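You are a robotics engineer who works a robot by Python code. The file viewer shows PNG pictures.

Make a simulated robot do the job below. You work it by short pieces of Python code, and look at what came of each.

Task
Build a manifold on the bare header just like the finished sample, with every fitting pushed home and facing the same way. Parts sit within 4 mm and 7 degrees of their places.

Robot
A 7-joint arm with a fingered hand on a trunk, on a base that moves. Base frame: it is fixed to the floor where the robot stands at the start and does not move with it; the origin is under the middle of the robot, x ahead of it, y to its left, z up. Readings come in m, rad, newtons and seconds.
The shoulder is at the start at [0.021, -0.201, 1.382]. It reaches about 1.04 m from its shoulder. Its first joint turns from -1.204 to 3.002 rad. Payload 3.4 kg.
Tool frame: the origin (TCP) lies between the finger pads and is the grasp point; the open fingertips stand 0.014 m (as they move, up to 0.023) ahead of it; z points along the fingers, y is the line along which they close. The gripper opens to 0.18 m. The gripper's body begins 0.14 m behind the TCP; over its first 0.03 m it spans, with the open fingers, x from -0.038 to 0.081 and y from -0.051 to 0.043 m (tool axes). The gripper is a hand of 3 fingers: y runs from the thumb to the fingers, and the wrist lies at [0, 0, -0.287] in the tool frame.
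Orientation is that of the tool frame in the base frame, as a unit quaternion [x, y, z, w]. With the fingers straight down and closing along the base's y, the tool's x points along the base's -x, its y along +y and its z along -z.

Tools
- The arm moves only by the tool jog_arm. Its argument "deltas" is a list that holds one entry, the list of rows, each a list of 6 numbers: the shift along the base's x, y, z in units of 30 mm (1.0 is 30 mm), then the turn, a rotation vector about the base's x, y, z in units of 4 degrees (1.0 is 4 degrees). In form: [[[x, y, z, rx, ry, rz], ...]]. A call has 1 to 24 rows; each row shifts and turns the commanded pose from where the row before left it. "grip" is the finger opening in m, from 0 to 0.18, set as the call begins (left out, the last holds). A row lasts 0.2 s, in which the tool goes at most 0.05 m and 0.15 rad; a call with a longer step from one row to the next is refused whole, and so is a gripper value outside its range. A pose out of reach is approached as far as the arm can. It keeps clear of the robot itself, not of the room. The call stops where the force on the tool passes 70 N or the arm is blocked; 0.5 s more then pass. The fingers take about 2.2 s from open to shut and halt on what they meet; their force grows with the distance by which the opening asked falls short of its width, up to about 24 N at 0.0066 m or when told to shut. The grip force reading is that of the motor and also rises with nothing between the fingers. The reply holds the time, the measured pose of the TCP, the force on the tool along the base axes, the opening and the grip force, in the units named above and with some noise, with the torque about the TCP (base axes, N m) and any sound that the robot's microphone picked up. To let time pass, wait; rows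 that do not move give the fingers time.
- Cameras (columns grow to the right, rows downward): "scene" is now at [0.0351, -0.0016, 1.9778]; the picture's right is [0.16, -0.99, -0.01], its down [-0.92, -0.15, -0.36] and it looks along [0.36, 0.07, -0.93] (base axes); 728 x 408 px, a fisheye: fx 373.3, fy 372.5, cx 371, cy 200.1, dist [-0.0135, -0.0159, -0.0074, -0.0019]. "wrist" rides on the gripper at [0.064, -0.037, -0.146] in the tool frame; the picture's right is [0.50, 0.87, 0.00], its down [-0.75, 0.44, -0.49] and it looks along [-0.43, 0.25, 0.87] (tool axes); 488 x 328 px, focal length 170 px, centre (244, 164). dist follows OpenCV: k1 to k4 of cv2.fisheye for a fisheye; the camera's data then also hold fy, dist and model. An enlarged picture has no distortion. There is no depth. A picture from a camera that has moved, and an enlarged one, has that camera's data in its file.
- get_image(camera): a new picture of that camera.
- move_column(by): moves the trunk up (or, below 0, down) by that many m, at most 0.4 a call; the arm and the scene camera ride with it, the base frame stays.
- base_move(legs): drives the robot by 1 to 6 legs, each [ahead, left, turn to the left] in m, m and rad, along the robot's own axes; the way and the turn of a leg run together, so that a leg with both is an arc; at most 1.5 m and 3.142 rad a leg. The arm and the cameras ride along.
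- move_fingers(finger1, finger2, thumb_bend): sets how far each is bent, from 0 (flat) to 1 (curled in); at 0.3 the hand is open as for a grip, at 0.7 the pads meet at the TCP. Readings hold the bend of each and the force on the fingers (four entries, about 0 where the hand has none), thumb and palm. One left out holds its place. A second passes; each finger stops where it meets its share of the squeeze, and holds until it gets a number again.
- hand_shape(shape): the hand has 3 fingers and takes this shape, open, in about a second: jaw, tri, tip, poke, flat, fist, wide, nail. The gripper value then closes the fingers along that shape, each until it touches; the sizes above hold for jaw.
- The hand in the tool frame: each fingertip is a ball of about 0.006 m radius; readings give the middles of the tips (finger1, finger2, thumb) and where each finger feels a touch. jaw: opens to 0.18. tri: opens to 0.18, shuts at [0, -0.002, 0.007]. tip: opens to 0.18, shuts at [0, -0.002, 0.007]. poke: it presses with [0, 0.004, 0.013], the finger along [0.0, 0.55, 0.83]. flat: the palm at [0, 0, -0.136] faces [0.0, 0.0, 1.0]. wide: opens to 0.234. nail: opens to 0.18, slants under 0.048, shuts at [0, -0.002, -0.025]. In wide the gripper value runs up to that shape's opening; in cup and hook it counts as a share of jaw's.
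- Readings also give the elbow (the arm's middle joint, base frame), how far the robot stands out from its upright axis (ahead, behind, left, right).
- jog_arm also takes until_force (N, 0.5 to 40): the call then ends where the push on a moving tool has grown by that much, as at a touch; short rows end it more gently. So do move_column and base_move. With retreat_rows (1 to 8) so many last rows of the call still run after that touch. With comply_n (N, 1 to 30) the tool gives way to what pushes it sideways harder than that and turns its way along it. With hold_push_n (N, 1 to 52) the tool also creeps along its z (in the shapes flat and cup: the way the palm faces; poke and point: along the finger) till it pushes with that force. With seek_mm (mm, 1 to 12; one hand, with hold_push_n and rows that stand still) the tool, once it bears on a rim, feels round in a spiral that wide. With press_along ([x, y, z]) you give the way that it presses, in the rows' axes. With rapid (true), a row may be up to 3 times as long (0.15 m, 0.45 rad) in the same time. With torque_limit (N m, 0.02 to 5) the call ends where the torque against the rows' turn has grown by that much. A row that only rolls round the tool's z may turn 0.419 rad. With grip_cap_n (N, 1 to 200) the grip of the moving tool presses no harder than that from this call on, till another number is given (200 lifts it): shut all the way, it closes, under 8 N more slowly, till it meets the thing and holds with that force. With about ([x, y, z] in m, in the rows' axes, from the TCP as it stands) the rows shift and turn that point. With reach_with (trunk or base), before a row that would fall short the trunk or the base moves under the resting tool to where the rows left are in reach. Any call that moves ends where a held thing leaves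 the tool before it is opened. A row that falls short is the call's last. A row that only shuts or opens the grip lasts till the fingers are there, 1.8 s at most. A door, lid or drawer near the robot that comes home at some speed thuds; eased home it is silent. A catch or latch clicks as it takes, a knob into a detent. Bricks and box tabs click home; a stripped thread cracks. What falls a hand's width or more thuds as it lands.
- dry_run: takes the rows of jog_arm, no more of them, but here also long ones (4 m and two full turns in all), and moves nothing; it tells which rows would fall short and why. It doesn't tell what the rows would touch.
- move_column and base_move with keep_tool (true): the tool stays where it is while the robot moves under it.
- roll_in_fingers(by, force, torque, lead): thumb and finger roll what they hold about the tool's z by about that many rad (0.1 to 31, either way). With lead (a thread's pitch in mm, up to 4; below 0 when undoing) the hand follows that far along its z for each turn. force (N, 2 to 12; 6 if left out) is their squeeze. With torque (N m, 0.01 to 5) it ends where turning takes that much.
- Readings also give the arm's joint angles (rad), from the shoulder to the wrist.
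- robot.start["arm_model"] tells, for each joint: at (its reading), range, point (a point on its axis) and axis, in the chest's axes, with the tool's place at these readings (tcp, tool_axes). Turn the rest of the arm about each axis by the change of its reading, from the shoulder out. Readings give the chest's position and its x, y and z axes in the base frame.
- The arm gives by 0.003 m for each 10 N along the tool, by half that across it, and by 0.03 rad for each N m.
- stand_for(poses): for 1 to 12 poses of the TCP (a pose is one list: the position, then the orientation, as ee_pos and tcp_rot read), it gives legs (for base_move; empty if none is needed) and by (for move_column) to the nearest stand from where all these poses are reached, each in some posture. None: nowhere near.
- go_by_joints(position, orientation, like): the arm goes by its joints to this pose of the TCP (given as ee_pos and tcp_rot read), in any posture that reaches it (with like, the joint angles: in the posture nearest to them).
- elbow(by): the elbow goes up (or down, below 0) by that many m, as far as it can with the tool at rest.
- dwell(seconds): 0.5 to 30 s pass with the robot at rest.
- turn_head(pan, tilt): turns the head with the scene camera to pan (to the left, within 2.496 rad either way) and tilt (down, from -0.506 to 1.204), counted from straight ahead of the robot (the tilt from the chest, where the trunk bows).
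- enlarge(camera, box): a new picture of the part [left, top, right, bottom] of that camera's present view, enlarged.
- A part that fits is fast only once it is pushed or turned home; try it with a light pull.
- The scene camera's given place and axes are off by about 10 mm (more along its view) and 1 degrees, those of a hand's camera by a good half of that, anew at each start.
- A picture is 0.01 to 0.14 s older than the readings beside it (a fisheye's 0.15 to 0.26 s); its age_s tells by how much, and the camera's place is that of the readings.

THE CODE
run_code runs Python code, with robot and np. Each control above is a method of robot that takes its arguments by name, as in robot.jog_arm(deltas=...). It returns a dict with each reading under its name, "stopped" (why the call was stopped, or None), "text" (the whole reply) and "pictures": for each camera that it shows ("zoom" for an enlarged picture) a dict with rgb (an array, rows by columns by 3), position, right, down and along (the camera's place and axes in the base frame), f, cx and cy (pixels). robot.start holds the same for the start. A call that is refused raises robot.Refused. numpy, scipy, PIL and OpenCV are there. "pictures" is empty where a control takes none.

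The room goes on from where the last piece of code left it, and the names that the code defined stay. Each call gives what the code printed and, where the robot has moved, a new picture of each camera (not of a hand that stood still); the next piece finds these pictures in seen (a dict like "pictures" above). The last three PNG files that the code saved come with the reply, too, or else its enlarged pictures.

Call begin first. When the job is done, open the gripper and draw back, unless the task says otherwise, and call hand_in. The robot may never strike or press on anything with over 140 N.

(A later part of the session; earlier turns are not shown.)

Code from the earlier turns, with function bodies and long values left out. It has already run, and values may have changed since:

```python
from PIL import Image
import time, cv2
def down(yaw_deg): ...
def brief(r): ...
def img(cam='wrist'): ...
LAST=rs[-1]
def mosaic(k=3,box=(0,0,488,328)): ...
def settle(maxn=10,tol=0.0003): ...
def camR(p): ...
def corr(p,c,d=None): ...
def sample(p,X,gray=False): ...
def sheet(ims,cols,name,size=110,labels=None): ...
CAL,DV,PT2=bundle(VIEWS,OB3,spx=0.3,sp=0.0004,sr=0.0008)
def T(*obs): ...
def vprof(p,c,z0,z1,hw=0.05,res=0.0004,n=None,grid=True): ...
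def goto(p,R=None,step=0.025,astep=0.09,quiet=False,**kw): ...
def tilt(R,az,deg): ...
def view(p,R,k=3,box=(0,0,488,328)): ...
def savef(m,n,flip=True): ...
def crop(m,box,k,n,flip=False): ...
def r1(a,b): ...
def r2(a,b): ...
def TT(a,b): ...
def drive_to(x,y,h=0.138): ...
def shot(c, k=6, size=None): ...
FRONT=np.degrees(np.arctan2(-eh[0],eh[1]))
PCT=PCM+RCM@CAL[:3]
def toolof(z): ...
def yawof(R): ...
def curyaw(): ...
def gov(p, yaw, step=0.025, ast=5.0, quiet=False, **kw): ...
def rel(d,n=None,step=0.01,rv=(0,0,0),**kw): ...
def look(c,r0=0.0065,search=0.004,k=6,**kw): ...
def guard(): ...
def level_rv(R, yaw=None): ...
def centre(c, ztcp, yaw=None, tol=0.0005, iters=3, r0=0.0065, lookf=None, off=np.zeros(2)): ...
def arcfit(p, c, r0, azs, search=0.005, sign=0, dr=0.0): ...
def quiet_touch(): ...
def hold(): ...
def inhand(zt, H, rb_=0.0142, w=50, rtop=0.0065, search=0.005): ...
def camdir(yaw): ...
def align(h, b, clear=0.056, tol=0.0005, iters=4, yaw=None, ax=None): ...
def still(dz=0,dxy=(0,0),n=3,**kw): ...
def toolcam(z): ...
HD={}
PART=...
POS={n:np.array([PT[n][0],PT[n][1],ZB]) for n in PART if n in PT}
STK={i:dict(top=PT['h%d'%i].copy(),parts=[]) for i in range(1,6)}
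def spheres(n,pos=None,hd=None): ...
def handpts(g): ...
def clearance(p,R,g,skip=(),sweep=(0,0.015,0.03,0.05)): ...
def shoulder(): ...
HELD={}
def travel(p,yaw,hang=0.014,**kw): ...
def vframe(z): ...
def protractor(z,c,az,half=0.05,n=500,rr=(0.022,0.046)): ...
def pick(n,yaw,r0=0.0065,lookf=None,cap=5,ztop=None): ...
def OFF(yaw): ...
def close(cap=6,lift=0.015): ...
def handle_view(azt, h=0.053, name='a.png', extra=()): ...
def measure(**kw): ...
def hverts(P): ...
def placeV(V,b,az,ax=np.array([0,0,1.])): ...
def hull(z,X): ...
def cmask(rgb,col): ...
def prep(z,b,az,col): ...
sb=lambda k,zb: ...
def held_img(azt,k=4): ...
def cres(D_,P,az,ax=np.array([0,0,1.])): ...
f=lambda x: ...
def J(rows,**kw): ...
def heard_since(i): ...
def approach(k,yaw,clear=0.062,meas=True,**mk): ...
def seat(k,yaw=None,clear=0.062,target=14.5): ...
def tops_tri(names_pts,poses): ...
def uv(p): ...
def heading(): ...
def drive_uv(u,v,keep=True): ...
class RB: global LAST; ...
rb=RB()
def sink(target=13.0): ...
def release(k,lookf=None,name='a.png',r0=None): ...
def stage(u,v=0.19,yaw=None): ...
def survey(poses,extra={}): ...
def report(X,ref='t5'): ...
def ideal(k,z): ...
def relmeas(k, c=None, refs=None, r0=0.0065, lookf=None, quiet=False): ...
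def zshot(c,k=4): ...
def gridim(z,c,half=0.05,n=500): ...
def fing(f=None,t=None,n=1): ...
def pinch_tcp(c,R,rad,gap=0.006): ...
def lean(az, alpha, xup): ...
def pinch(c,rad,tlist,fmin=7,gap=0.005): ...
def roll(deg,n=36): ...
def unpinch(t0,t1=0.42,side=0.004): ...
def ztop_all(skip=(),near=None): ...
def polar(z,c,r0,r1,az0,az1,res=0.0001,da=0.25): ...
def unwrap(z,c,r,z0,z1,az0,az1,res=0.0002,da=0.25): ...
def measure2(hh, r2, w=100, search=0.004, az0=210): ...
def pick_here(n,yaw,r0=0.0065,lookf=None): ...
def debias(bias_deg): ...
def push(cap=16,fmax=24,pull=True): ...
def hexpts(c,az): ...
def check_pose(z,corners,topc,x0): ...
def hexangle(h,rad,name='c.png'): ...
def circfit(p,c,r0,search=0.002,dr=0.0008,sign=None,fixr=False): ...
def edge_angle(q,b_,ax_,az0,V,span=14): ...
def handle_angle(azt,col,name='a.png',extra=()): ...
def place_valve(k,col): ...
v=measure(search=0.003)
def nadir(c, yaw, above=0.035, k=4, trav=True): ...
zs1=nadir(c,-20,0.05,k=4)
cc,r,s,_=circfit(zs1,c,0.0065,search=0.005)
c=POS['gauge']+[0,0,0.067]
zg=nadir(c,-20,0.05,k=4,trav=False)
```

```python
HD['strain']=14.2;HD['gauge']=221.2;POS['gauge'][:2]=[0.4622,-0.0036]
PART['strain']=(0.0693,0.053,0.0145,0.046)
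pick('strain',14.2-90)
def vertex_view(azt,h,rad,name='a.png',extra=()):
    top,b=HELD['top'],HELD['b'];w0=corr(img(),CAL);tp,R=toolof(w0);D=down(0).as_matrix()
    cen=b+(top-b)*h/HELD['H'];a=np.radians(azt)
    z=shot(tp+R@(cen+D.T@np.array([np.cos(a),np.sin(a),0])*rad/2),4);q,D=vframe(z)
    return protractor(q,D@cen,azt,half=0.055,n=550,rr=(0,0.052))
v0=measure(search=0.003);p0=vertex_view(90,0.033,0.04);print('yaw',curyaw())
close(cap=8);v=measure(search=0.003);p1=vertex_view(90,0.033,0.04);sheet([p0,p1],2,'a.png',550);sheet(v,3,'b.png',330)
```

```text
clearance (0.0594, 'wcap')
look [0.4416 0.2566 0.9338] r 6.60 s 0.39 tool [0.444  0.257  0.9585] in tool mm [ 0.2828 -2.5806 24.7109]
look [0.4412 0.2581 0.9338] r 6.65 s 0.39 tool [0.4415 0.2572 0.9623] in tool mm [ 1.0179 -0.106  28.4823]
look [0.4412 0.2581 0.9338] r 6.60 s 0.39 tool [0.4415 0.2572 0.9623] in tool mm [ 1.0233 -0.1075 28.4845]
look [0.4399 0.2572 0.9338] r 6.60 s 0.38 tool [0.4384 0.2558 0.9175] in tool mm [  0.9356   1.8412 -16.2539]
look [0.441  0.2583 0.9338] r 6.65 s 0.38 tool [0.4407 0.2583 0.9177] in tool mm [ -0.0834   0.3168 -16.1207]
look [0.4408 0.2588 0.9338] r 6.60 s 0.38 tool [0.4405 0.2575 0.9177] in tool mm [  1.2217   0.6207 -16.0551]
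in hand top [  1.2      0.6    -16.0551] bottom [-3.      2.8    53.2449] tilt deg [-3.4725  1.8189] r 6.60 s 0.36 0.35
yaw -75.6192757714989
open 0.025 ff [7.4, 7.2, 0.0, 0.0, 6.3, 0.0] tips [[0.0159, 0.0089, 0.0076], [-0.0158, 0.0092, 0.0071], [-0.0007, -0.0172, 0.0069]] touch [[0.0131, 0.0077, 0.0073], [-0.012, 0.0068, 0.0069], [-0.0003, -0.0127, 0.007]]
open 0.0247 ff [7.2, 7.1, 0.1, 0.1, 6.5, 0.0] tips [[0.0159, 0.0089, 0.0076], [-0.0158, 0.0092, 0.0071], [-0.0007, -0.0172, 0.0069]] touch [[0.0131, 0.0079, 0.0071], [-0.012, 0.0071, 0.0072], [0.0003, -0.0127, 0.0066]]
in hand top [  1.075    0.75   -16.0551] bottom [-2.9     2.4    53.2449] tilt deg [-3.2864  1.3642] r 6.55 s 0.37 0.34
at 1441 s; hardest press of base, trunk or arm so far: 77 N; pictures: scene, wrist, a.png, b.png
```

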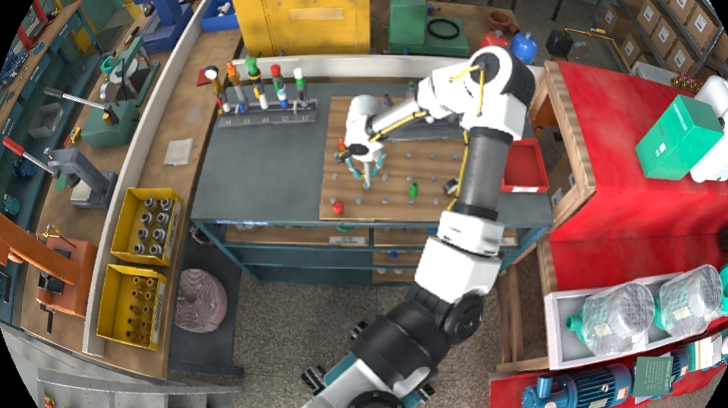

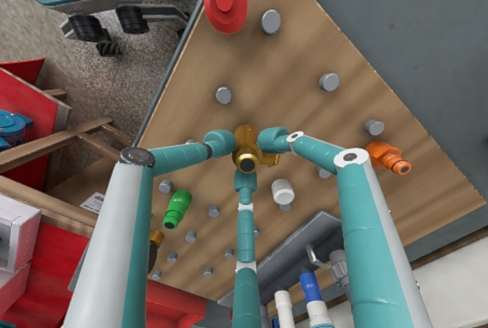

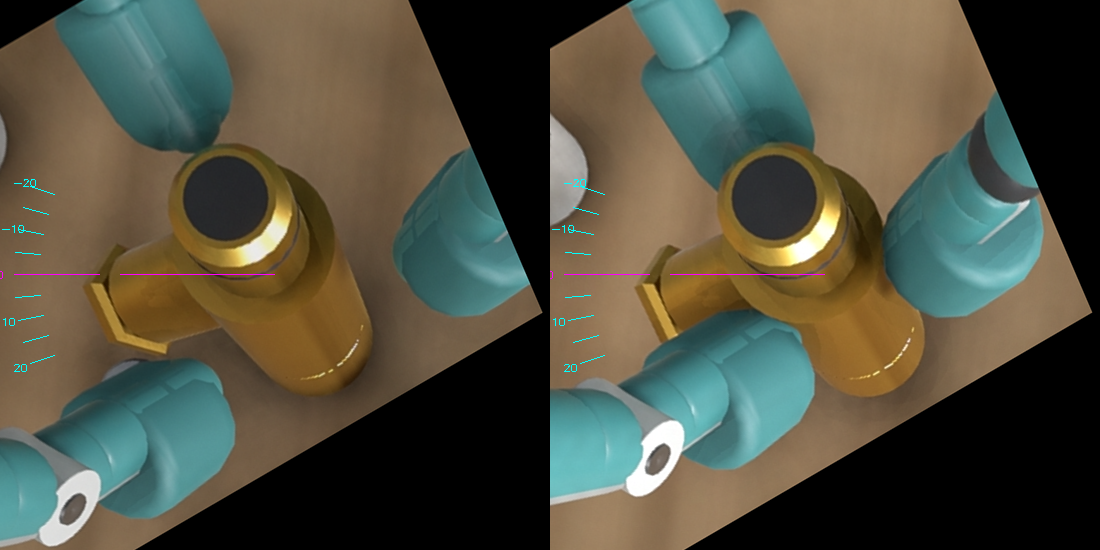

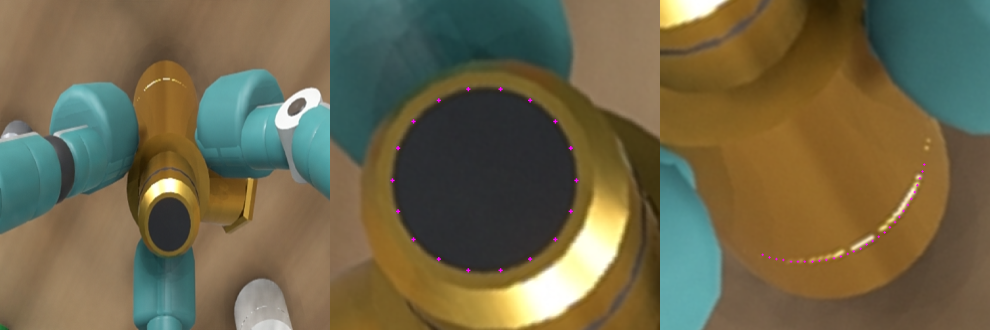

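```python
def inhand(zt,H,rb_=0.0142,w=50,rtop=0.0065,search=0.005,bs=None):
    w0=corr(img(),CAL);tp,R=toolof(w0)
    z=shot(tp+R@np.array([0,0,zt+H*0.45]),4);q,D=vframe(z)
    top,r,s,v1=circfit(q,D@np.array([0,0,zt]),rtop,search=0.005,dr=0.0003)
    c0=D@np.array([0,0,zt+H])
    if bs: c0[:2]=(top[:2]+(D@np.array([0.0008,0.0004,0]))[:2])/2
    b,_,s2,v2=arcfit(q,c0,rb_,np.linspace(210-w,210+w,60),search=bs or search)
    top=D.T@top;b=D.T@b;ax=(b-top)/H
    print('in hand top',top*1000,'bottom',b*1000,'tilt deg',np.degrees(ax[:2]),'r %.2f s %.2f %.2f'%(r*1000,s,s2))
    return top,b,[z['rgb'],v1,v2]
v=measure(bs=0.002);print(LAST['elbow'],LAST['joint angles'])
stage(-0.045,yaw=-77)
if LAST['elbow'][2]>1.42: rb.elbow(by=-0.08);settle();print(LAST['elbow'],LAST['joint angles'])
yw=FRONT-(14.2+75.6)
v=approach(1,yw,clear=0.064,bs=0.002);sheet(v+[vertex_view(90,0.033,0.04)],4,'b.png',330)
```

```text
in hand top [  1.075    0.725  -16.0551] bottom [ 1.3375 -0.2375 53.2449] tilt deg [ 0.217  -0.7958] r 6.55 s 0.37 0.28
[0.3343, 0.0129, 1.4868] [-0.618, 2.269, 0.045, 2.094, 1.815, -0.731, 1.326]
base uv [-0.0465  0.1914] head 52.0 shoulder uv [0.1106 0.0618] ee [0.5739, 0.143, 1.1944] elbow [0.3362, -0.1386, 1.5259]
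[0.3658, -0.1634, 1.4585] [0.372, 1.997, -0.145, 2.014, 2.026, -1.607, 1.03]
clearance at seat (0.0149, 'check')
open 0.0252 ff [8.2, 8.0, 0.0, 0.0, 6.0, 0.1] tips [[0.0165, 0.0097, 0.0071], [-0.016, 0.0088, 0.0072], [-0.0001, -0.0168, 0.0065]] touch [[0.0131, 0.0091, 0.0075], [-0.0131, 0.0074, 0.0078], [-0.0008, -0.0133, 0.0067]]
in hand top [  1.3      1.9    -16.0551] bottom [ 0.85   -0.55   53.2449] tilt deg [-0.3721 -2.0256] r 6.55 s 0.36 0.38
at 1462 s; hardest press of base, trunk or arm so far: 77 N; pictures: scene, wrist, b.png
```

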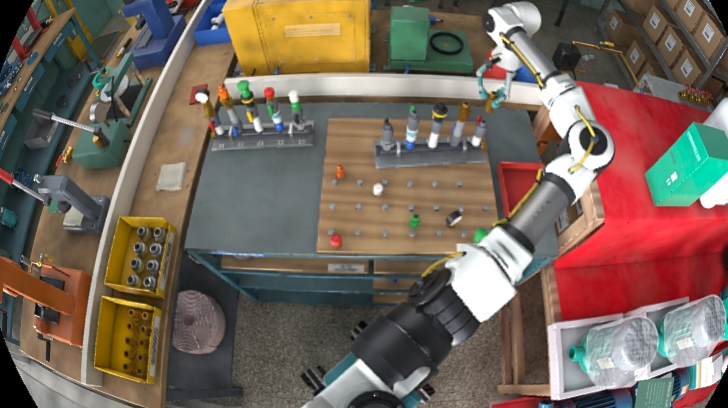

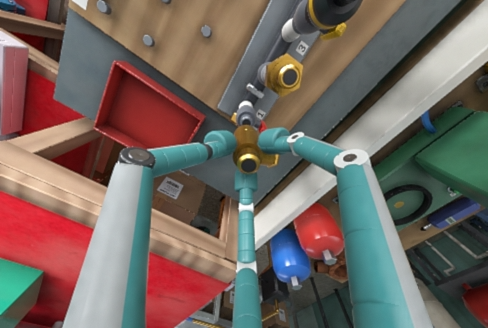

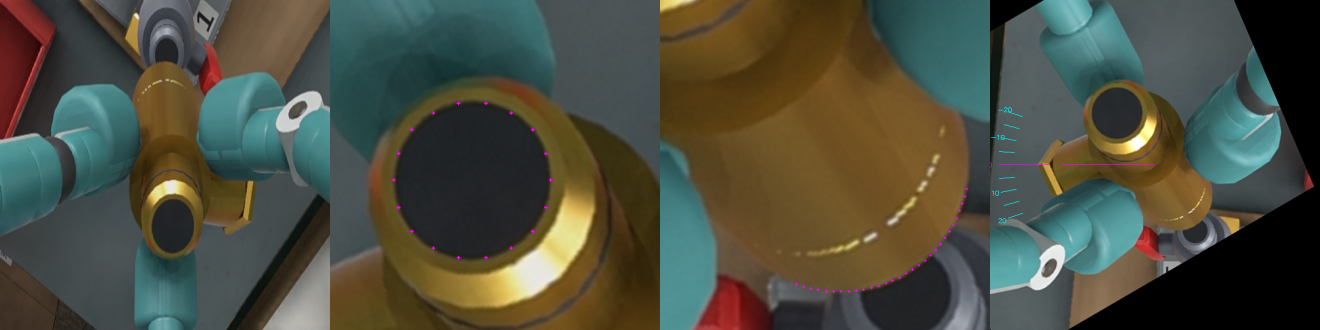

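```python
rel([0,0,0.01]);settle()
dep=seat(1,yw,clear=0.074)
if dep>3 and push(): z=release(1)
```

```text
look [ 0.7516 -0.0685  1.0191] r 6.60 s 0.30 tool [ 0.75   -0.0688  1.1447] in tool mm [ -0.3101   1.9426 125.5977]
   err mm [ 0.5466 -1.2113  1.6212] deg [ 0.7957 -2.0598 -0.3147]
look [ 0.7518 -0.069   1.0191] r 6.65 s 0.38 tool [ 0.7499 -0.0703  1.1457] in tool mm [  0.0063  -2.2931 126.5685]
   err mm [ 0.8786 -0.1416  0.6563] deg [-0.012  -0.0173  0.2486]
look [ 0.7528 -0.0673  1.0191] r 6.65 s 0.38 tool [ 0.7523 -0.069   1.1465] in tool mm [  0.477   -3.7817 127.3704]
   err mm [-0.562   0.2129 -0.191 ] deg [-0.1132  0.0227  0.2631]
look [ 0.7528 -0.0673  1.0191] r 6.65 s 0.38 tool [ 0.7523 -0.069   1.1466] in tool mm [  0.4731  -3.7716 127.4782]
   err mm [-0.5306  0.2134 -0.2983] deg [-0.1134  0.0303  0.2639]
look [ 0.7529 -0.0673  1.0191] r 6.65 s 0.38 tool [ 0.7518 -0.0685  1.1464] in tool mm [ -0.1321  -3.3678 127.2877]
   err mm [-0.0056 -0.2866 -0.0983] deg [-0.1134  0.0303  0.2639]
depth 12.5 [0.51, 0.49, 1.51]
  >> heard: snap
  push 14.3:2.7 14.3:5.2 14.5:6.0 14.6:8.1 [0.13, 0.31, 8.12]
  pull: depth 13.8 [-0.72, 0.89, -4.63]
  again: depth 12.8 [-0.69, 0.96, 4.62]
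snap True [-0.34, 1.13, 2.64]
look [ 0.7516 -0.0707  1.0741] r 6.70 s 0.38 tool [ 0.7505 -0.0715  1.1017] in tool mm [ 0.3415  0.3275 27.6118]
top off spigot mm [-1.225 -3.45 ]
at 1498 s; hardest press of base, trunk or arm so far: 77 N; pictures: scene, wrist, a.png
```

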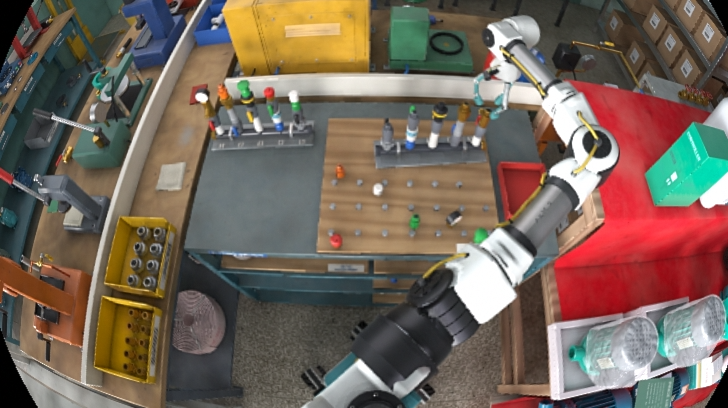

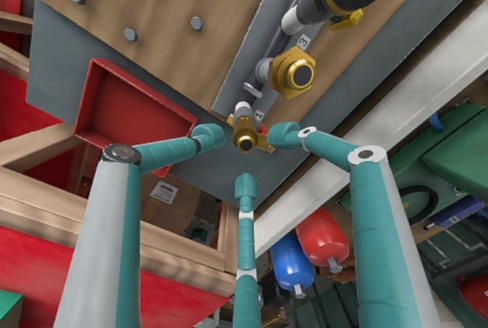

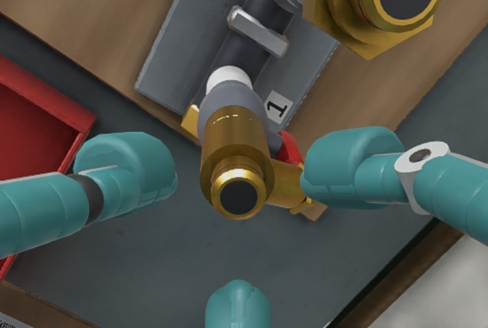

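```python
STK[1]['top'][:2]=[0.7518,-0.0700]
stage(-0.12,yaw=-47)
pick('gcoup',-47);close();v=measure(bs=0.002)
v=approach(5,-47,bs=0.002);sheet(v,3,'b.png',330)
dep=seat(5,-47)
if dep>3 and push(): z=release(5)
```

```text
base uv [-0.1198  0.1877] head 52.0 shoulder uv [0.0391 0.0589] ee [0.5927, 0.1407, 1.1562] elbow [0.3422, -0.1308, 1.4069]
clearance (0.0645, 'gauge')
look [0.4417 0.1109 0.921 ] r 6.60 s 0.37 tool [0.4418 0.1121 0.9467] in tool mm [-0.8351 -0.871  25.6554]
look [0.4432 0.1098 0.921 ] r 6.65 s 0.37 tool [0.4425 0.1089 0.9499] in tool mm [ 0.2216  1.1469 28.9346]
look [0.4431 0.1098 0.921 ] r 6.65 s 0.37 tool [0.4424 0.1089 0.9498] in tool mm [ 0.2055  1.1237 28.8265]
look [0.4434 0.1105 0.921 ] r 6.65 s 0.38 tool [0.444  0.1088 0.9022] in tool mm [  1.6326   0.7156 -18.84  ]
look [0.4425 0.1107 0.921 ] r 6.55 s 0.39 tool [0.4432 0.1095 0.8986] in tool mm [  1.3776   0.2995 -22.4382]
look [0.4429 0.1093 0.921 ] r 6.65 s 0.39 tool [0.4424 0.1089 0.9014] in tool mm [ -0.0502   0.644  -19.6058]
open 0.0207 ff [5.7, 5.9, 0.1, 0.0, 5.8, 0.0] tips [[0.015, 0.0078, 0.0072], [-0.0166, 0.009, 0.0067], [-0.0008, -0.0151, 0.0072]] touch [[0.0107, 0.006, 0.007], [-0.0125, 0.0062, 0.0063], [-0.0014, -0.0111, 0.0076]]
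open 0.021 ff [5.7, 6.4, 0.0, 0.0, 5.8, 0.0] tips [[0.015, 0.0078, 0.0072], [-0.0166, 0.009, 0.0067], [-0.0008, -0.0151, 0.0072]] touch [[0.0102, 0.0057, 0.0068], [-0.0133, 0.0067, 0.0066], [-0.0012, -0.011, 0.0074]]
in hand top [ -1.075    2.3    -19.6058] bottom [-0.3375  0.85   36.8942] tilt deg [ 0.7479 -1.4704] r 6.60 s 0.37 0.36
clearance at seat (0.0389, 'gvalve')
open 0.0212 ff [4.8, 6.3, 0.0, 0.0, 6.0, 0.0] tips [[0.0136, 0.0074, 0.0068], [-0.0162, 0.0075, 0.0075], [0.0002, -0.0168, 0.0072]] touch [[0.011, 0.0048, 0.0072], [-0.0121, 0.0065, 0.0075], [-0.0006, -0.0109, 0.0075]]
in hand top [ -0.975    0.65   -19.6058] bottom [-0.6875  0.825  36.8942] tilt deg [0.2915 0.1775] r 6.70 s 0.35 0.38
look [0.6832 0.2255 1.0234] r 6.65 s 0.30 tool [0.6807 0.2242 1.1217] in tool mm [-0.6162  2.7349 98.3165]
   err mm [1.4423 1.5476 0.5793] deg [-0.3293  0.0087  0.3117]
look [0.6826 0.2257 1.0234] r 6.65 s 0.35 tool [0.681  0.2256 1.1226] in tool mm [-0.8875  1.0444 99.2207]
   err mm [ 0.4196  0.2858 -0.3256] deg [-0.3798  0.0293  0.4467]
look [0.6826 0.2257 1.0234] r 6.65 s 0.35 tool [0.681  0.2255 1.1226] in tool mm [-0.8922  1.0853 99.216 ]
   err mm [ 0.4502  0.3227 -0.3209] deg [-0.3872  0.0278  0.4513]
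look [0.6826 0.2257 1.0234] r 6.65 s 0.36 tool [0.6815 0.2261 1.1222] in tool mm [-1.0045  0.3391 98.8157]
   err mm [-0.0242 -0.2693  0.0781] deg [-0.3847  0.0278  0.4527]
depth 14.3 [-0.71, -0.36, 0.05]
  >> heard: snap
  push 15.8:0.1 16.3:2.1 17.1:3.4 17.3:6.9 17.4:8.7 [-0.54, -1.88, 8.7]
  pull: depth 15.0 [-0.38, -0.56, -5.21]
  again: depth 16.1 [-0.91, -1.25, 5.11]
snap True [-0.49, -0.83, 2.58]
look [0.6854 0.2274 1.0656] r 6.65 s 0.34 tool [0.6822 0.2268 1.0963] in tool mm [-1.774   2.6098 30.7006]
top off spigot mm [2.75  1.675]
at 1579 s; hardest press of base, trunk or arm so far: 77 N; pictures: scene, wrist, b.png, a.png
```

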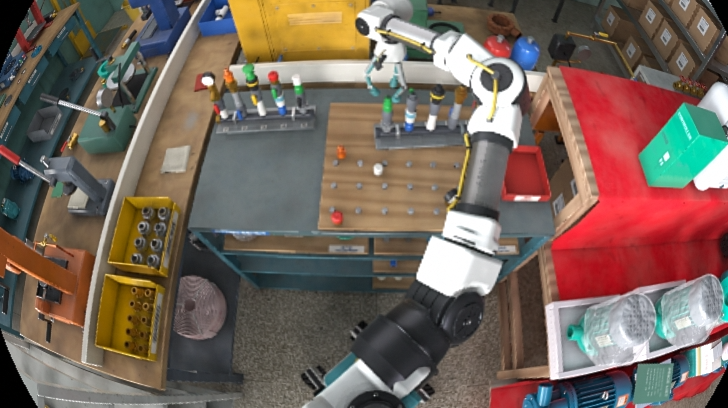

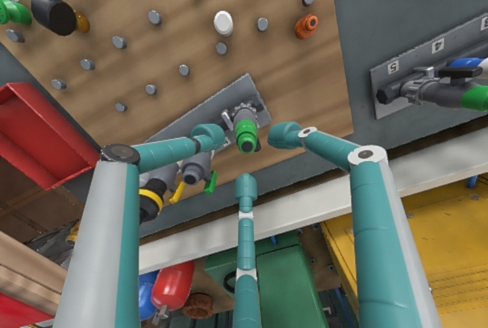

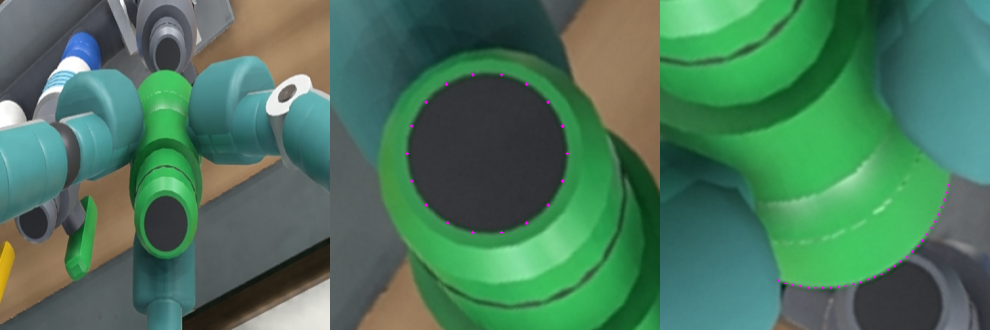

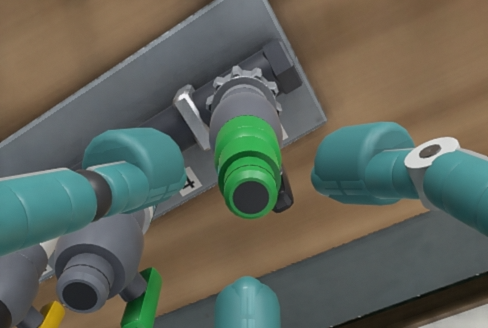

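```python
STK[5]['top'][:2]=[0.6845,0.2268]
def mk_lookrim(H,w=75,search=0.004):
    def f(c,r0=None):
        b0=np.array(c)-[0,0,H];z=shot(b0+[0,0,0.008],6);tp,R=toolof(z);az=yawof(R)+210
        b,r,s,vis=arcfit(z,b0,0.0142,np.linspace(az-w,az+w,60),search=search);cc=b+[0,0,H]
        print('rim',b,'s %.2f'%s,'tool',tp,'in tool mm',R.T@(b-tp)*1000);f.vis=vis
        return cc,tp,R,z,vis,s
    return f
def measure_rim(w=35,bs=0.002):
    zt,H=HELD['zt'],HELD['H'];w0=corr(img(),CAL);tp,R=toolof(w0)
    z=shot(tp+R@np.array([0,0,zt+H*0.6]),4);q,D=vframe(z)
    b,_,s,vis=arcfit(q,D@np.array([0.0008,0.0007,zt+H]),0.0142,np.linspace(210-w,210+w,50),search=bs);b=D.T@b
    HELD.update(b=b,top=b-[0,0,H]);print('in hand bottom',b*1000,'s %.2f'%s);return [z['rgb'],vis]
PART['wcap']=(0.0265,0.021,0.0145,0.046)
lf=mk_lookrim(0.0265)
pick('wcap',-47,lookf=lf);v0=measure_rim(w=70);close();v=measure_rim();sheet([lf.vis]+v0+v,5,'a.png',290)
```

```text
clearance (0.0492, 'union')
rim [0.5384 0.2312 0.8645] s 0.56 tool [0.5387 0.2326 0.9188] in tool mm [-0.8687 -0.9225 54.2897]
rim [0.5395 0.2333 0.8645] s 0.56 tool [0.5398 0.2323 0.9187] in tool mm [ 1.045   0.2737 54.1652]
rim [0.5396 0.2333 0.8645] s 0.56 tool [0.5399 0.2323 0.9186] in tool mm [ 1.0543  0.2704 54.0689]
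!! jog_arm stopped in row 7: the force on the tool changed by as much as was aske
Traceback (most recent call last):
  File "code103", line 16, in <module>
    pick('wcap',-47,lookf=lf);v0=measure_rim(w=70);close();v=measure_rim();sheet([lf.vis]+v0+v,5,'a.png',290)
    ~~~~^^^^^^^^^^^^^^^^^^^^^
  File "code43", line 30, in pick
    cc,tp,R,z,vis=centre(cc,POS[n][2]+gh,yaw,r0=r0,lookf=lookf,tol=0.0006,off=OFF(yaw))
                  ~~~~~~^^^^^^^^^^^^^^^^^^^^^^^^^^^^^^^^^^^^^^^^^^^^^^^^^^^^^^^^^^^^^^^
  File "code32", line 18, in centre
    if r['stopped']: raise RuntimeError('touch')
                     ^^^^^^^^^^^^^^^^^^^^^^^^^^^
RuntimeError: touch
at 1592 s; hardest press of base, trunk or arm so far: 77 N; pictures: scene, wrist, 2418_zoom.png, 2423_zoom.png, 2426_zoom.png
```

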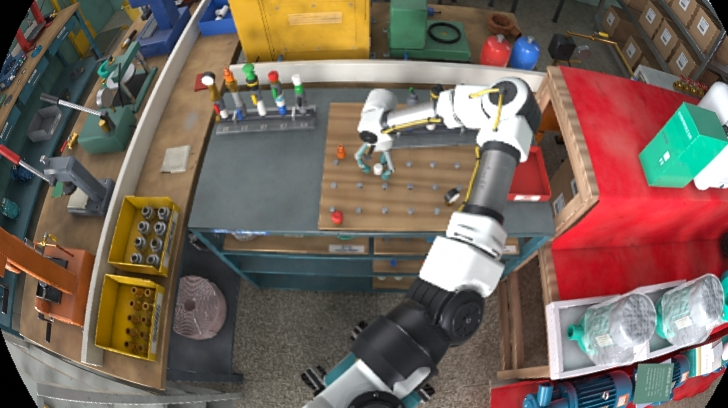

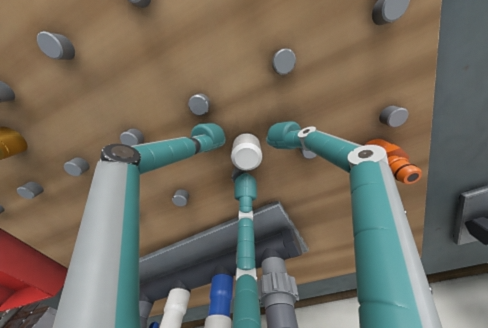

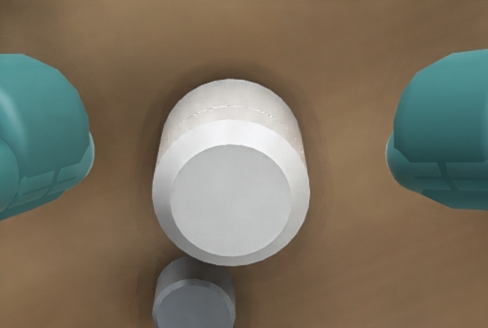

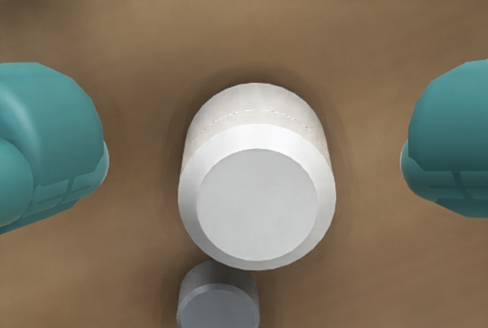

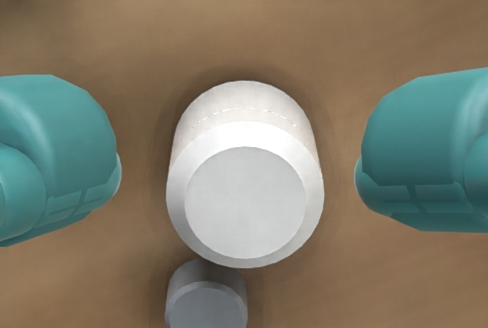

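```python
brief(LAST)
rel([0,0,0.04],step=0.005);settle()
gov([0.50,0.14,1.12],-20,grip=0.12);settle()
m=corr(mosaic(2),CAL)
def mapimg(z,zp,x0=0.30,x1=0.66,y0=-0.2,y1=0.44,res=0.0005):
    xs=np.arange(x1,x0,-res);ys=np.arange(y1,y0,-res)
    X=np.stack([xs[:,None]+0*ys[None],ys[None]+0*xs[:,None],zp+np.zeros((len(xs),len(ys)))],-1);return sample(z,X)
Image.fromarray(mapimg(m,0.8755)).save('a.png')
```

```text
t 1591.6 pos [0.5403 0.2307 0.8893] z [-0.0008 -0.0018 -1.    ] yaw -47.0 F [1.4, -0.8, 2.6] open 0.0458 gf 0.1 stop stopped in row 7: the force on the tool changed by as much as was asked; the commanded pose now lies on the row's line, as far along as the tool got
t 1597.1 pos [0.4989 0.139  1.1214] z [ 0.003   0.0056 -1.    ] yaw -19.8 F [0.4, 0.8, 0.7] open 0.1204 gf 0.1 stop None
at 1598 s; hardest press of base, trunk or arm so far: 77 N; pictures: scene, wrist, a.png
```

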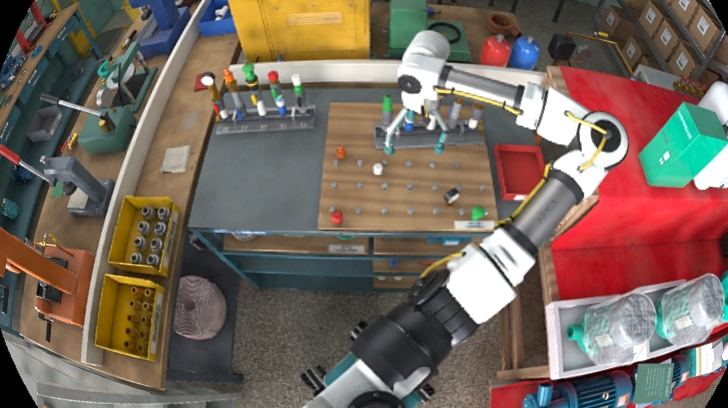

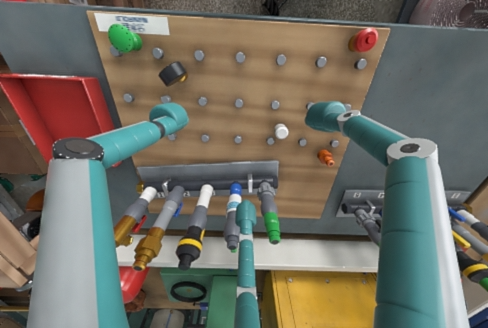

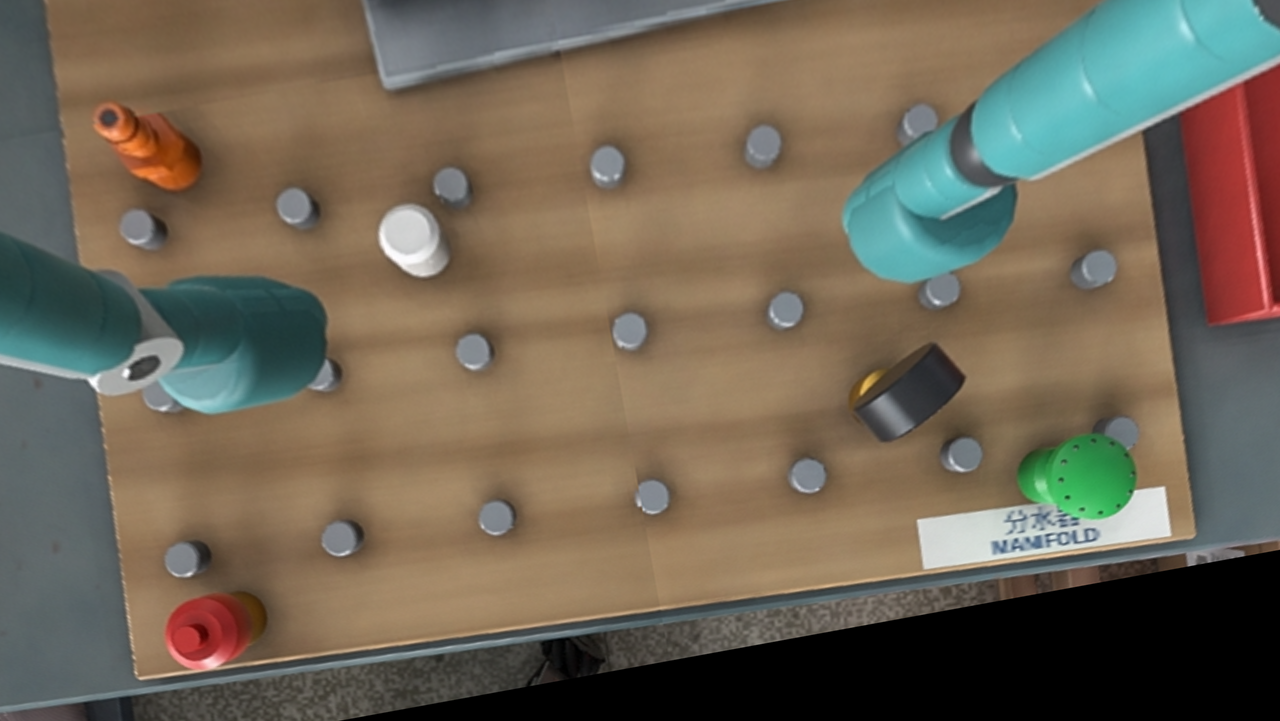

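```python
PEG=np.array([[0.66-0.0005*r,0.44-0.0005*c] for c,r in [(139,228),(295,206),(451,186),(607,164),(763,143),(919,122),(162,394),(318,373),(474,351),(629,330),(786,309),(941,289),(1097,267),(184,559),(340,538),(496,516),(652,496),(808,475),(964,454),(1120,433)]])
def pegclear(p,yaw,g):
    # plan-view gap between the fingertips' track (open to shut) and the pegs
    best=9
    for a in (-90,30,150):
        e=np.array([np.cos(np.radians(yaw+(180-a))),np.sin(np.radians(yaw+(180-a)))])
        for r in np.linspace(0.02,g/2+0.012,6): best=min(best,np.linalg.norm(PEG-(p[:2]+e*r),axis=1).min()-0.0085-0.008)
    return round(best,4)
POS['wcap'][:2]=[0.5395,0.2328];POS['orange'][:2]=[0.585,0.3615]
for n in ('wcap','sprink','orange','relief'):
    print(n,[(y,pegclear(POS[n],y,PART[n][3])) for y in range(-137,-17,15)])
print('gauge',[(y,pegclear(POS['gauge'],y,0.06)) for y in (221.2-90-360,221.2-330,221.2-210,221.2-30-360,221.2-150,221.2-270)])
pick('wcap',-107,lookf=lf);v0=measure_rim(w=70);close();v=measure_rim();sheet([lf.vis]+v0+v,5,'a.png',290)
```

```text
wcap [(-137, np.float64(0.0075)), (-122, np.float64(0.0117)), (-107, np.float64(0.0062)), (-92, np.float64(-0.0008)), (-77, np.float64(-0.0089)), (-62, np.float64(-0.0151)), (-47, np.float64(-0.007)), (-32, np.float64(0.0009))]
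sprink [(-137, np.float64(0.0125)), (-122, np.float64(0.0056)), (-107, np.float64(-0.0029)), (-92, np.float64(-0.0121)), (-77, np.float64(-0.0109)), (-62, np.float64(-0.0033)), (-47, np.float64(0.0052)), (-32, np.float64(0.0133))]
orange [(-137, np.float64(0.0059)), (-122, np.float64(-0.0033)), (-107, np.float64(-0.0117)), (-92, np.float64(-0.0082)), (-77, np.float64(0.001)), (-62, np.float64(0.0098)), (-47, np.float64(0.0167)), (-32, np.float64(0.0137))]
relief [(-137, np.float64(-0.0008)), (-122, np.float64(-0.0103)), (-107, np.float64(-0.0113)), (-92, np.float64(-0.0018)), (-77, np.float64(0.0073)), (-62, np.float64(0.0147)), (-47, np.float64(0.0153)), (-32, np.float64(0.0081))]
gauge [(-228.8, np.float64(0.0092)), (-108.80000000000001, np.float64(0.0092)), (11.199999999999989, np.float64(0.0092)), (-168.8, np.float64(-0.0055)), (71.19999999999999, np.float64(-0.0055)), (-48.80000000000001, np.float64(-0.0055))]
clearance (0.0735, 'orange')
rim [0.5414 0.2344 0.8645] s 0.46 tool [0.5397 0.232  0.9189] in tool mm [ 2.7281  0.7458 54.4095]
rim [0.5398 0.2316 0.8645] s 0.45 tool [0.54   0.2312 0.9191] in tool mm [ 0.2652 -0.34   54.5666]
rim [0.5398 0.2316 0.8645] s 0.46 tool [0.54   0.2312 0.9191] in tool mm [ 0.2805 -0.3616 54.5754]
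rim [0.5411 0.2336 0.8645] s 0.47 tool [0.5406 0.2329 0.8849] in tool mm [ 0.7666  0.2522 20.373 ]
in hand bottom [ 0.8     0.2    20.3732] s 0.41
open 0.0269 ff [5.3, 5.1, 0.0, 0.1, 5.1, 0.0] tips [[0.016, 0.0091, 0.0075], [-0.0159, 0.0082, 0.0073], [-0.0007, -0.0187, 0.0068]] touch [[0.013, 0.0058, 0.0061], [-0.0132, 0.0075, 0.006], [0.0012, -0.0149, 0.0075]]
open 0.0268 ff [5.3, 5.2, 0.0, 0.0, 5.2, 0.1] tips [[0.016, 0.0091, 0.0075], [-0.0159, 0.0082, 0.0073], [-0.0007, -0.0187, 0.0068]] touch [[0.013, 0.0057, 0.0065], [-0.0136, 0.0071, 0.0059], [0.0008, -0.016, 0.0064]]
in hand bottom [ 0.5    -0.7    20.3732] s 0.48
at 1617 s; hardest press of base, trunk or arm so far: 77 N; pictures: scene, wrist, a.png
```

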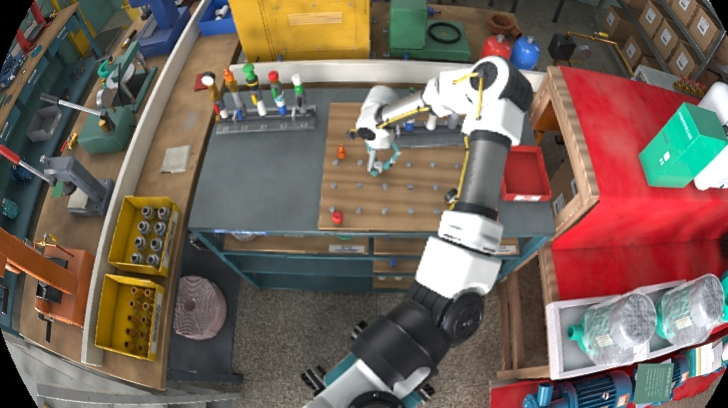

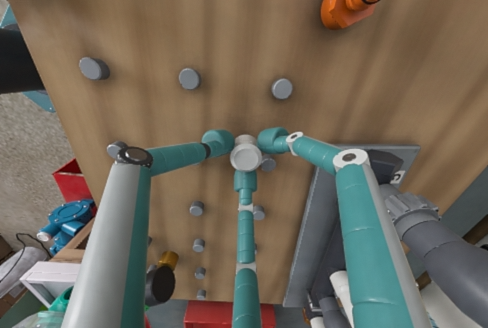

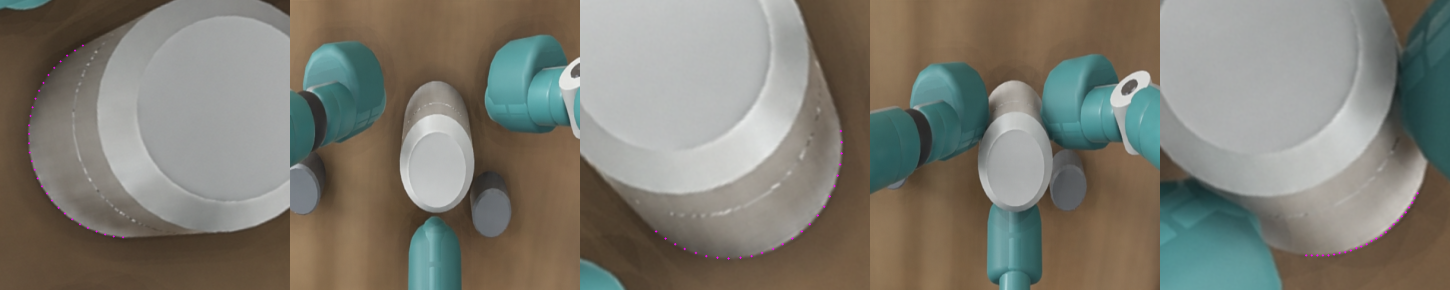

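```python
approach(5,-47,clear=0.06,meas=False);v=measure_rim();sheet(v,2,'b.png',330)
dep=seat(5,-47,clear=0.06)
if dep>3 and push(): z=release(5,r0=0.0113)
```

```text
clearance at seat (0.041, 'gvalve')
open 0.0271 ff [5.6, 4.9, 0.1, 0.0, 5.9, 0.1] tips [[0.0157, 0.0094, 0.0072], [-0.0169, 0.0089, 0.0076], [-0.0007, -0.0187, 0.0068]] touch [[0.0126, 0.0058, 0.0069], [-0.0131, 0.0062, 0.0055], [0.0005, -0.0145, 0.0067]]
in hand bottom [ 0.7    -0.7    20.3732] s 0.65
look [0.6844 0.2261 1.0656] r 6.60 s 0.34 tool [0.6848 0.2266 1.1457] in tool mm [-0.1594 -0.4344 80.0909]
   err mm [ 0.6232 -0.4868  0.283 ] deg [ 0.0284 -0.1121  0.0643]
look [0.6851 0.2257 1.0656] r 6.65 s 0.35 tool [0.6864 0.2255 1.1455] in tool mm [ 1.0399 -0.537  79.9702]
   err mm [-0.3383  0.1811  0.4058] deg [ 0.1293 -0.1621  0.0931]
!! jog_arm stopped in row 14: the force on the tool changed by as much as was ask
depth 5.3 [-1.0, -0.46, 0.08]
  >> heard: snap
  push 5.5:0.9 5.9:3.8 5.9:4.7 7.3:6.0 9.5:4.0 10.0:5.4 11.7:6.0 12.2:7.6 9.7:8.8 11.5:10.8 12.6:12.0 12.8:12.7 12.5:14.2 15.0:15.8 17.0:12.2 [-0.84, -0.63, 12.17]
  pull: depth 15.5 [-1.43, -0.11, -4.9]
  again: depth 16.2 [-0.22, -0.68, 4.55]
snap True [-0.83, 0.54, 2.13]
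look [0.6845 0.2262 1.0778] r 10.95 s 0.20 tool [0.6855 0.2262 1.1076] in tool mm [ 0.6897 -0.7411 29.8679]
top off spigot mm [-0.625  0.425]
at 1675 s; hardest press of base, trunk or arm so far: 77 N; pictures: scene, wrist, b.png, a.png
```

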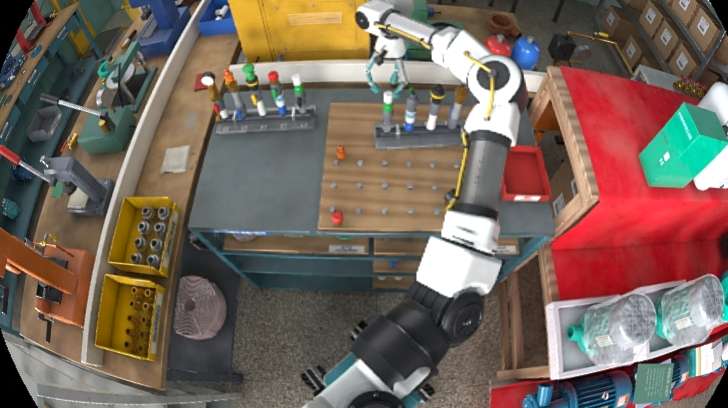

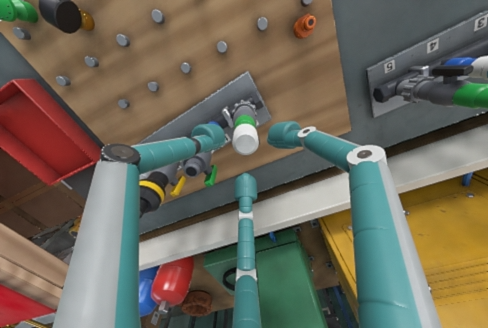

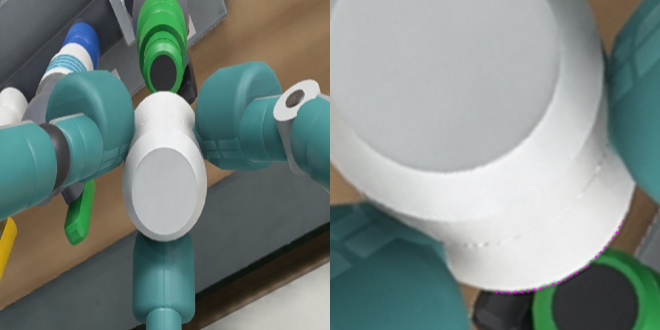

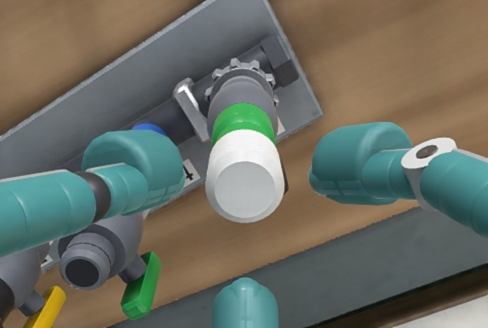

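```python
STK[5]['r0']=0.0109
lf=mk_lookrim(0.047,w=60,search=0.005)
pick('relief',-55,lookf=lf);v0=measure_rim(w=60);close();v=measure_rim();sheet([lf.vis]+v0+v,5,'a.png',290)
```

```text
clearance (0.176, 'orange')
rim [0.3469 0.3267 0.8645] s 0.26 tool [0.3491 0.3232 0.9388] in tool mm [ 4.3264  0.6976 74.3157]
rim [0.3476 0.3278 0.8645] s 0.25 tool [0.3477 0.3266 0.9391] in tool mm [ 0.7865  0.4243 74.5665]
rim [0.3476 0.3278 0.8645] s 0.25 tool [0.3476 0.3266 0.9391] in tool mm [ 0.7358  0.4956 74.5702]
rim [0.348  0.3281 0.8645] s 0.28 tool [0.3477 0.327  0.8968] in tool mm [ 0.6619  0.8695 32.3391]
in hand bottom [ 0.7     0.8    32.3393] s 0.24
open 0.0294 ff [5.6, 5.1, 0.0, 0.1, 5.9, 0.1] tips [[0.0192, 0.0109, 0.0069], [-0.0197, 0.0123, 0.007], [-0.0001, -0.0186, 0.0066]] touch [[0.0146, 0.0102, 0.008], [-0.0147, 0.0103, 0.0071], [0.0004, -0.0132, 0.0073]]
open 0.0298 ff [5.6, 5.1, 0.0, 0.1, 6.0, 0.0] tips [[0.0192, 0.0109, 0.0069], [-0.0197, 0.0123, 0.007], [-0.0001, -0.0186, 0.0066]] touch [[0.0153, 0.0087, 0.0067], [-0.0149, 0.0095, 0.0071], [0.0002, -0.0137, 0.0075]]
in hand bottom [ 0.5     1.9    32.3393] s 0.23
at 1695 s; hardest press of base, trunk or arm so far: 77 N; pictures: scene, wrist, a.png
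```

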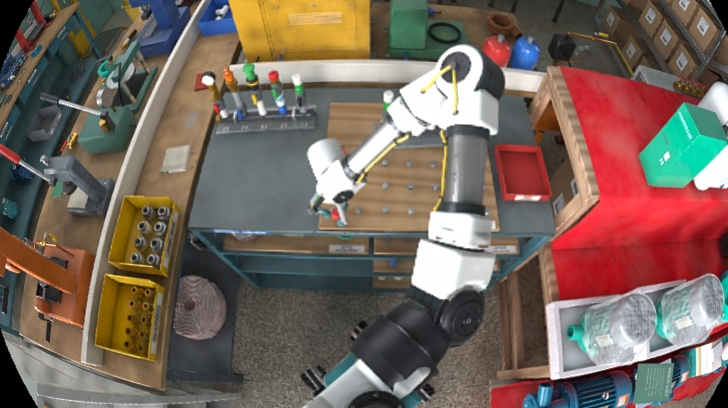

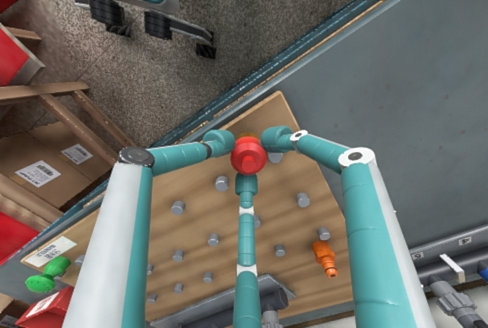

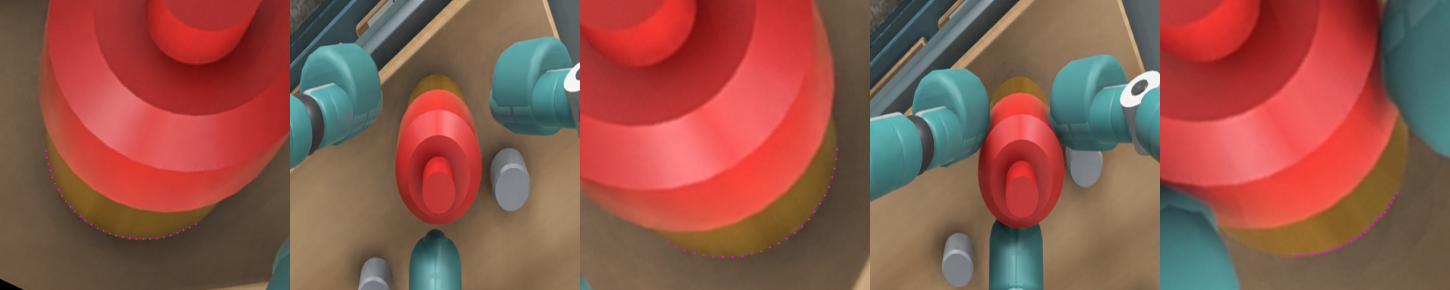

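```python
for y in (-107,-77,-62,-47): print(y,clearance(STK[4]['top']+[0,0,0.018],down(y),0.05,skip=['relief']+STK[4]['parts']))
approach(4,-55,clear=0.064,meas=False);v=measure_rim(bs=0.0025);sheet(v,2,'b.png',330)
dep=seat(4,-55,clear=0.064)
if dep>3 and push(): z=release(4,r0=0.0057)
```

```text
-107 (0.0106, 'reg')
-77 (0.019, 'reg')
-62 (0.0258, 'wcap')
-47 (0.0245, 'wcap')
clearance at seat (0.025, 'wcap')
open 0.0273 ff [6.0, 5.9, 0.0, 0.1, 4.7, 0.0] tips [[0.0192, 0.0109, 0.0069], [-0.0197, 0.0123, 0.007], [0.0, -0.0184, 0.0077]] touch [[0.0151, 0.01, 0.0066], [-0.0163, 0.0102, 0.0074], [-0.0002, -0.0142, 0.0065]]
in hand bottom [ 0.7     3.2    32.3393] s 0.33
look [0.7011 0.1525 1.0743] r 6.70 s 0.37 tool [0.6995 0.1508 1.1716] in tool mm [ 0.657   2.0732 97.3417]
   err mm [-0.5785 -0.667  -0.9973] deg [-0.0052  0.1925 -0.2391]
look [0.7013 0.1521 1.0743] r 6.65 s 0.37 tool [0.699  0.1499 1.1697] in tool mm [ 0.6668  2.9647 95.4366]
   err mm [ 0.0949 -0.214   0.9077] deg [ 0.0379  0.1685 -0.3087]
depth 14.3 [0.04, 0.13, -0.42]
  >> heard: snap
  push 15.9:0.3 15.6:1.8 15.6:4.7 15.7:6.8 15.8:7.5 16.1:9.2 [-0.32, -0.04, 9.18]
  pull: depth 13.5 [-0.63, 0.23, -5.25]
  again: depth 15.8 [-0.18, -0.05, 4.25]
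snap True [-0.45, 0.25, 2.24]
look [0.7015 0.1527 1.107 ] r 5.95 s 0.21 tool [0.6982 0.1499 1.1369] in tool mm [ 0.4063  4.2342 29.8761]
top off spigot mm [0.25 0.65]
at 1734 s; hardest press of base, trunk or arm so far: 77 N; pictures: scene, wrist, b.png, a.png
```

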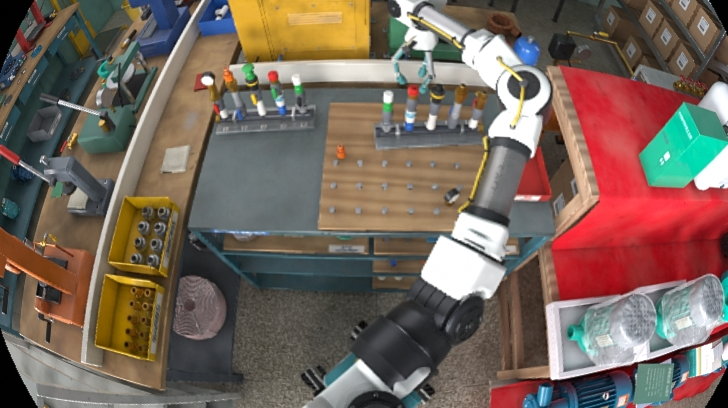

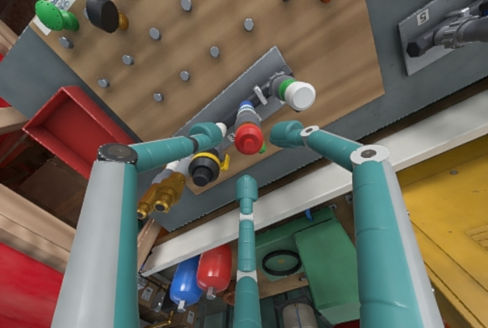

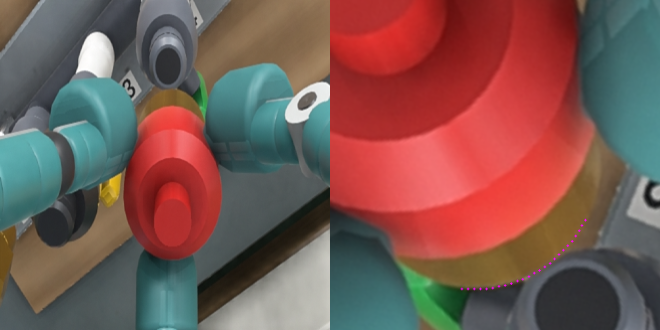

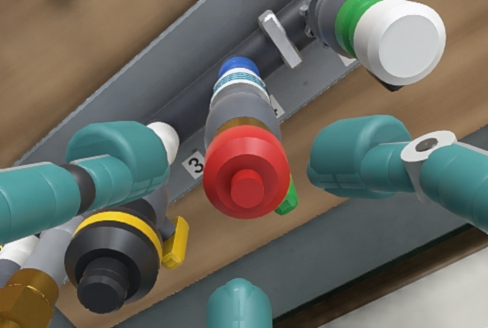

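```python
STK[4]['r0']=0.0059
PART['gauge']=(0.067,0.019,0.0145,0.062)
lf=mk_lookrim(0.067,w=50,search=0.003)
pick('gauge',-108.8,lookf=lf);v0=measure_rim(w=50);print('yaw',curyaw());GY=curyaw()
w0=corr(img(),CAL);tp,R=toolof(w0);g0=shot(tp+R@np.array([0,0,-0.012]),3)
Image.fromarray(np.hstack([cv2.resize(lf.vis,(328,328)),cv2.resize(v0[1],(328,328)),g0['rgb']])).save('a.png')
```

```text
clearance (0.0341, 'sprink')
rim [ 0.4607 -0.0032  0.8645] s 0.25 tool [ 0.4636 -0.0031  0.9593] in tool mm [-1.23  -3.233 94.784]
rim [ 0.4607 -0.0028  0.8645] s 0.26 tool [ 0.4607 -0.0037  0.959 ] in tool mm [ 1.0578  0.0146 94.5142]
rim [ 0.4606 -0.0028  0.8645] s 0.25 tool [ 0.4606 -0.0037  0.959 ] in tool mm [ 1.0427  0.0095 94.5111]
rim [ 0.4591 -0.0015  0.8645] s 0.34 tool [ 0.457  -0.0022  0.8842] in tool mm [ 1.4125  1.8967 19.6845]
rim [ 0.4599 -0.0024  0.8645] s 0.34 tool [ 0.4587 -0.0037  0.8831] in tool mm [ 1.5528  0.736  18.634 ]
rim [ 0.4609 -0.0029  0.8645] s 0.35 tool [ 0.4599 -0.003   0.8835] in tool mm [ 0.3491  0.9272 18.9913]
in hand bottom [ 0.3     0.9    18.9914] s 0.36
yaw -109.12445117640763
at 1752 s; hardest press of base, trunk or arm so far: 77 N; pictures: scene, wrist, a.png
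```

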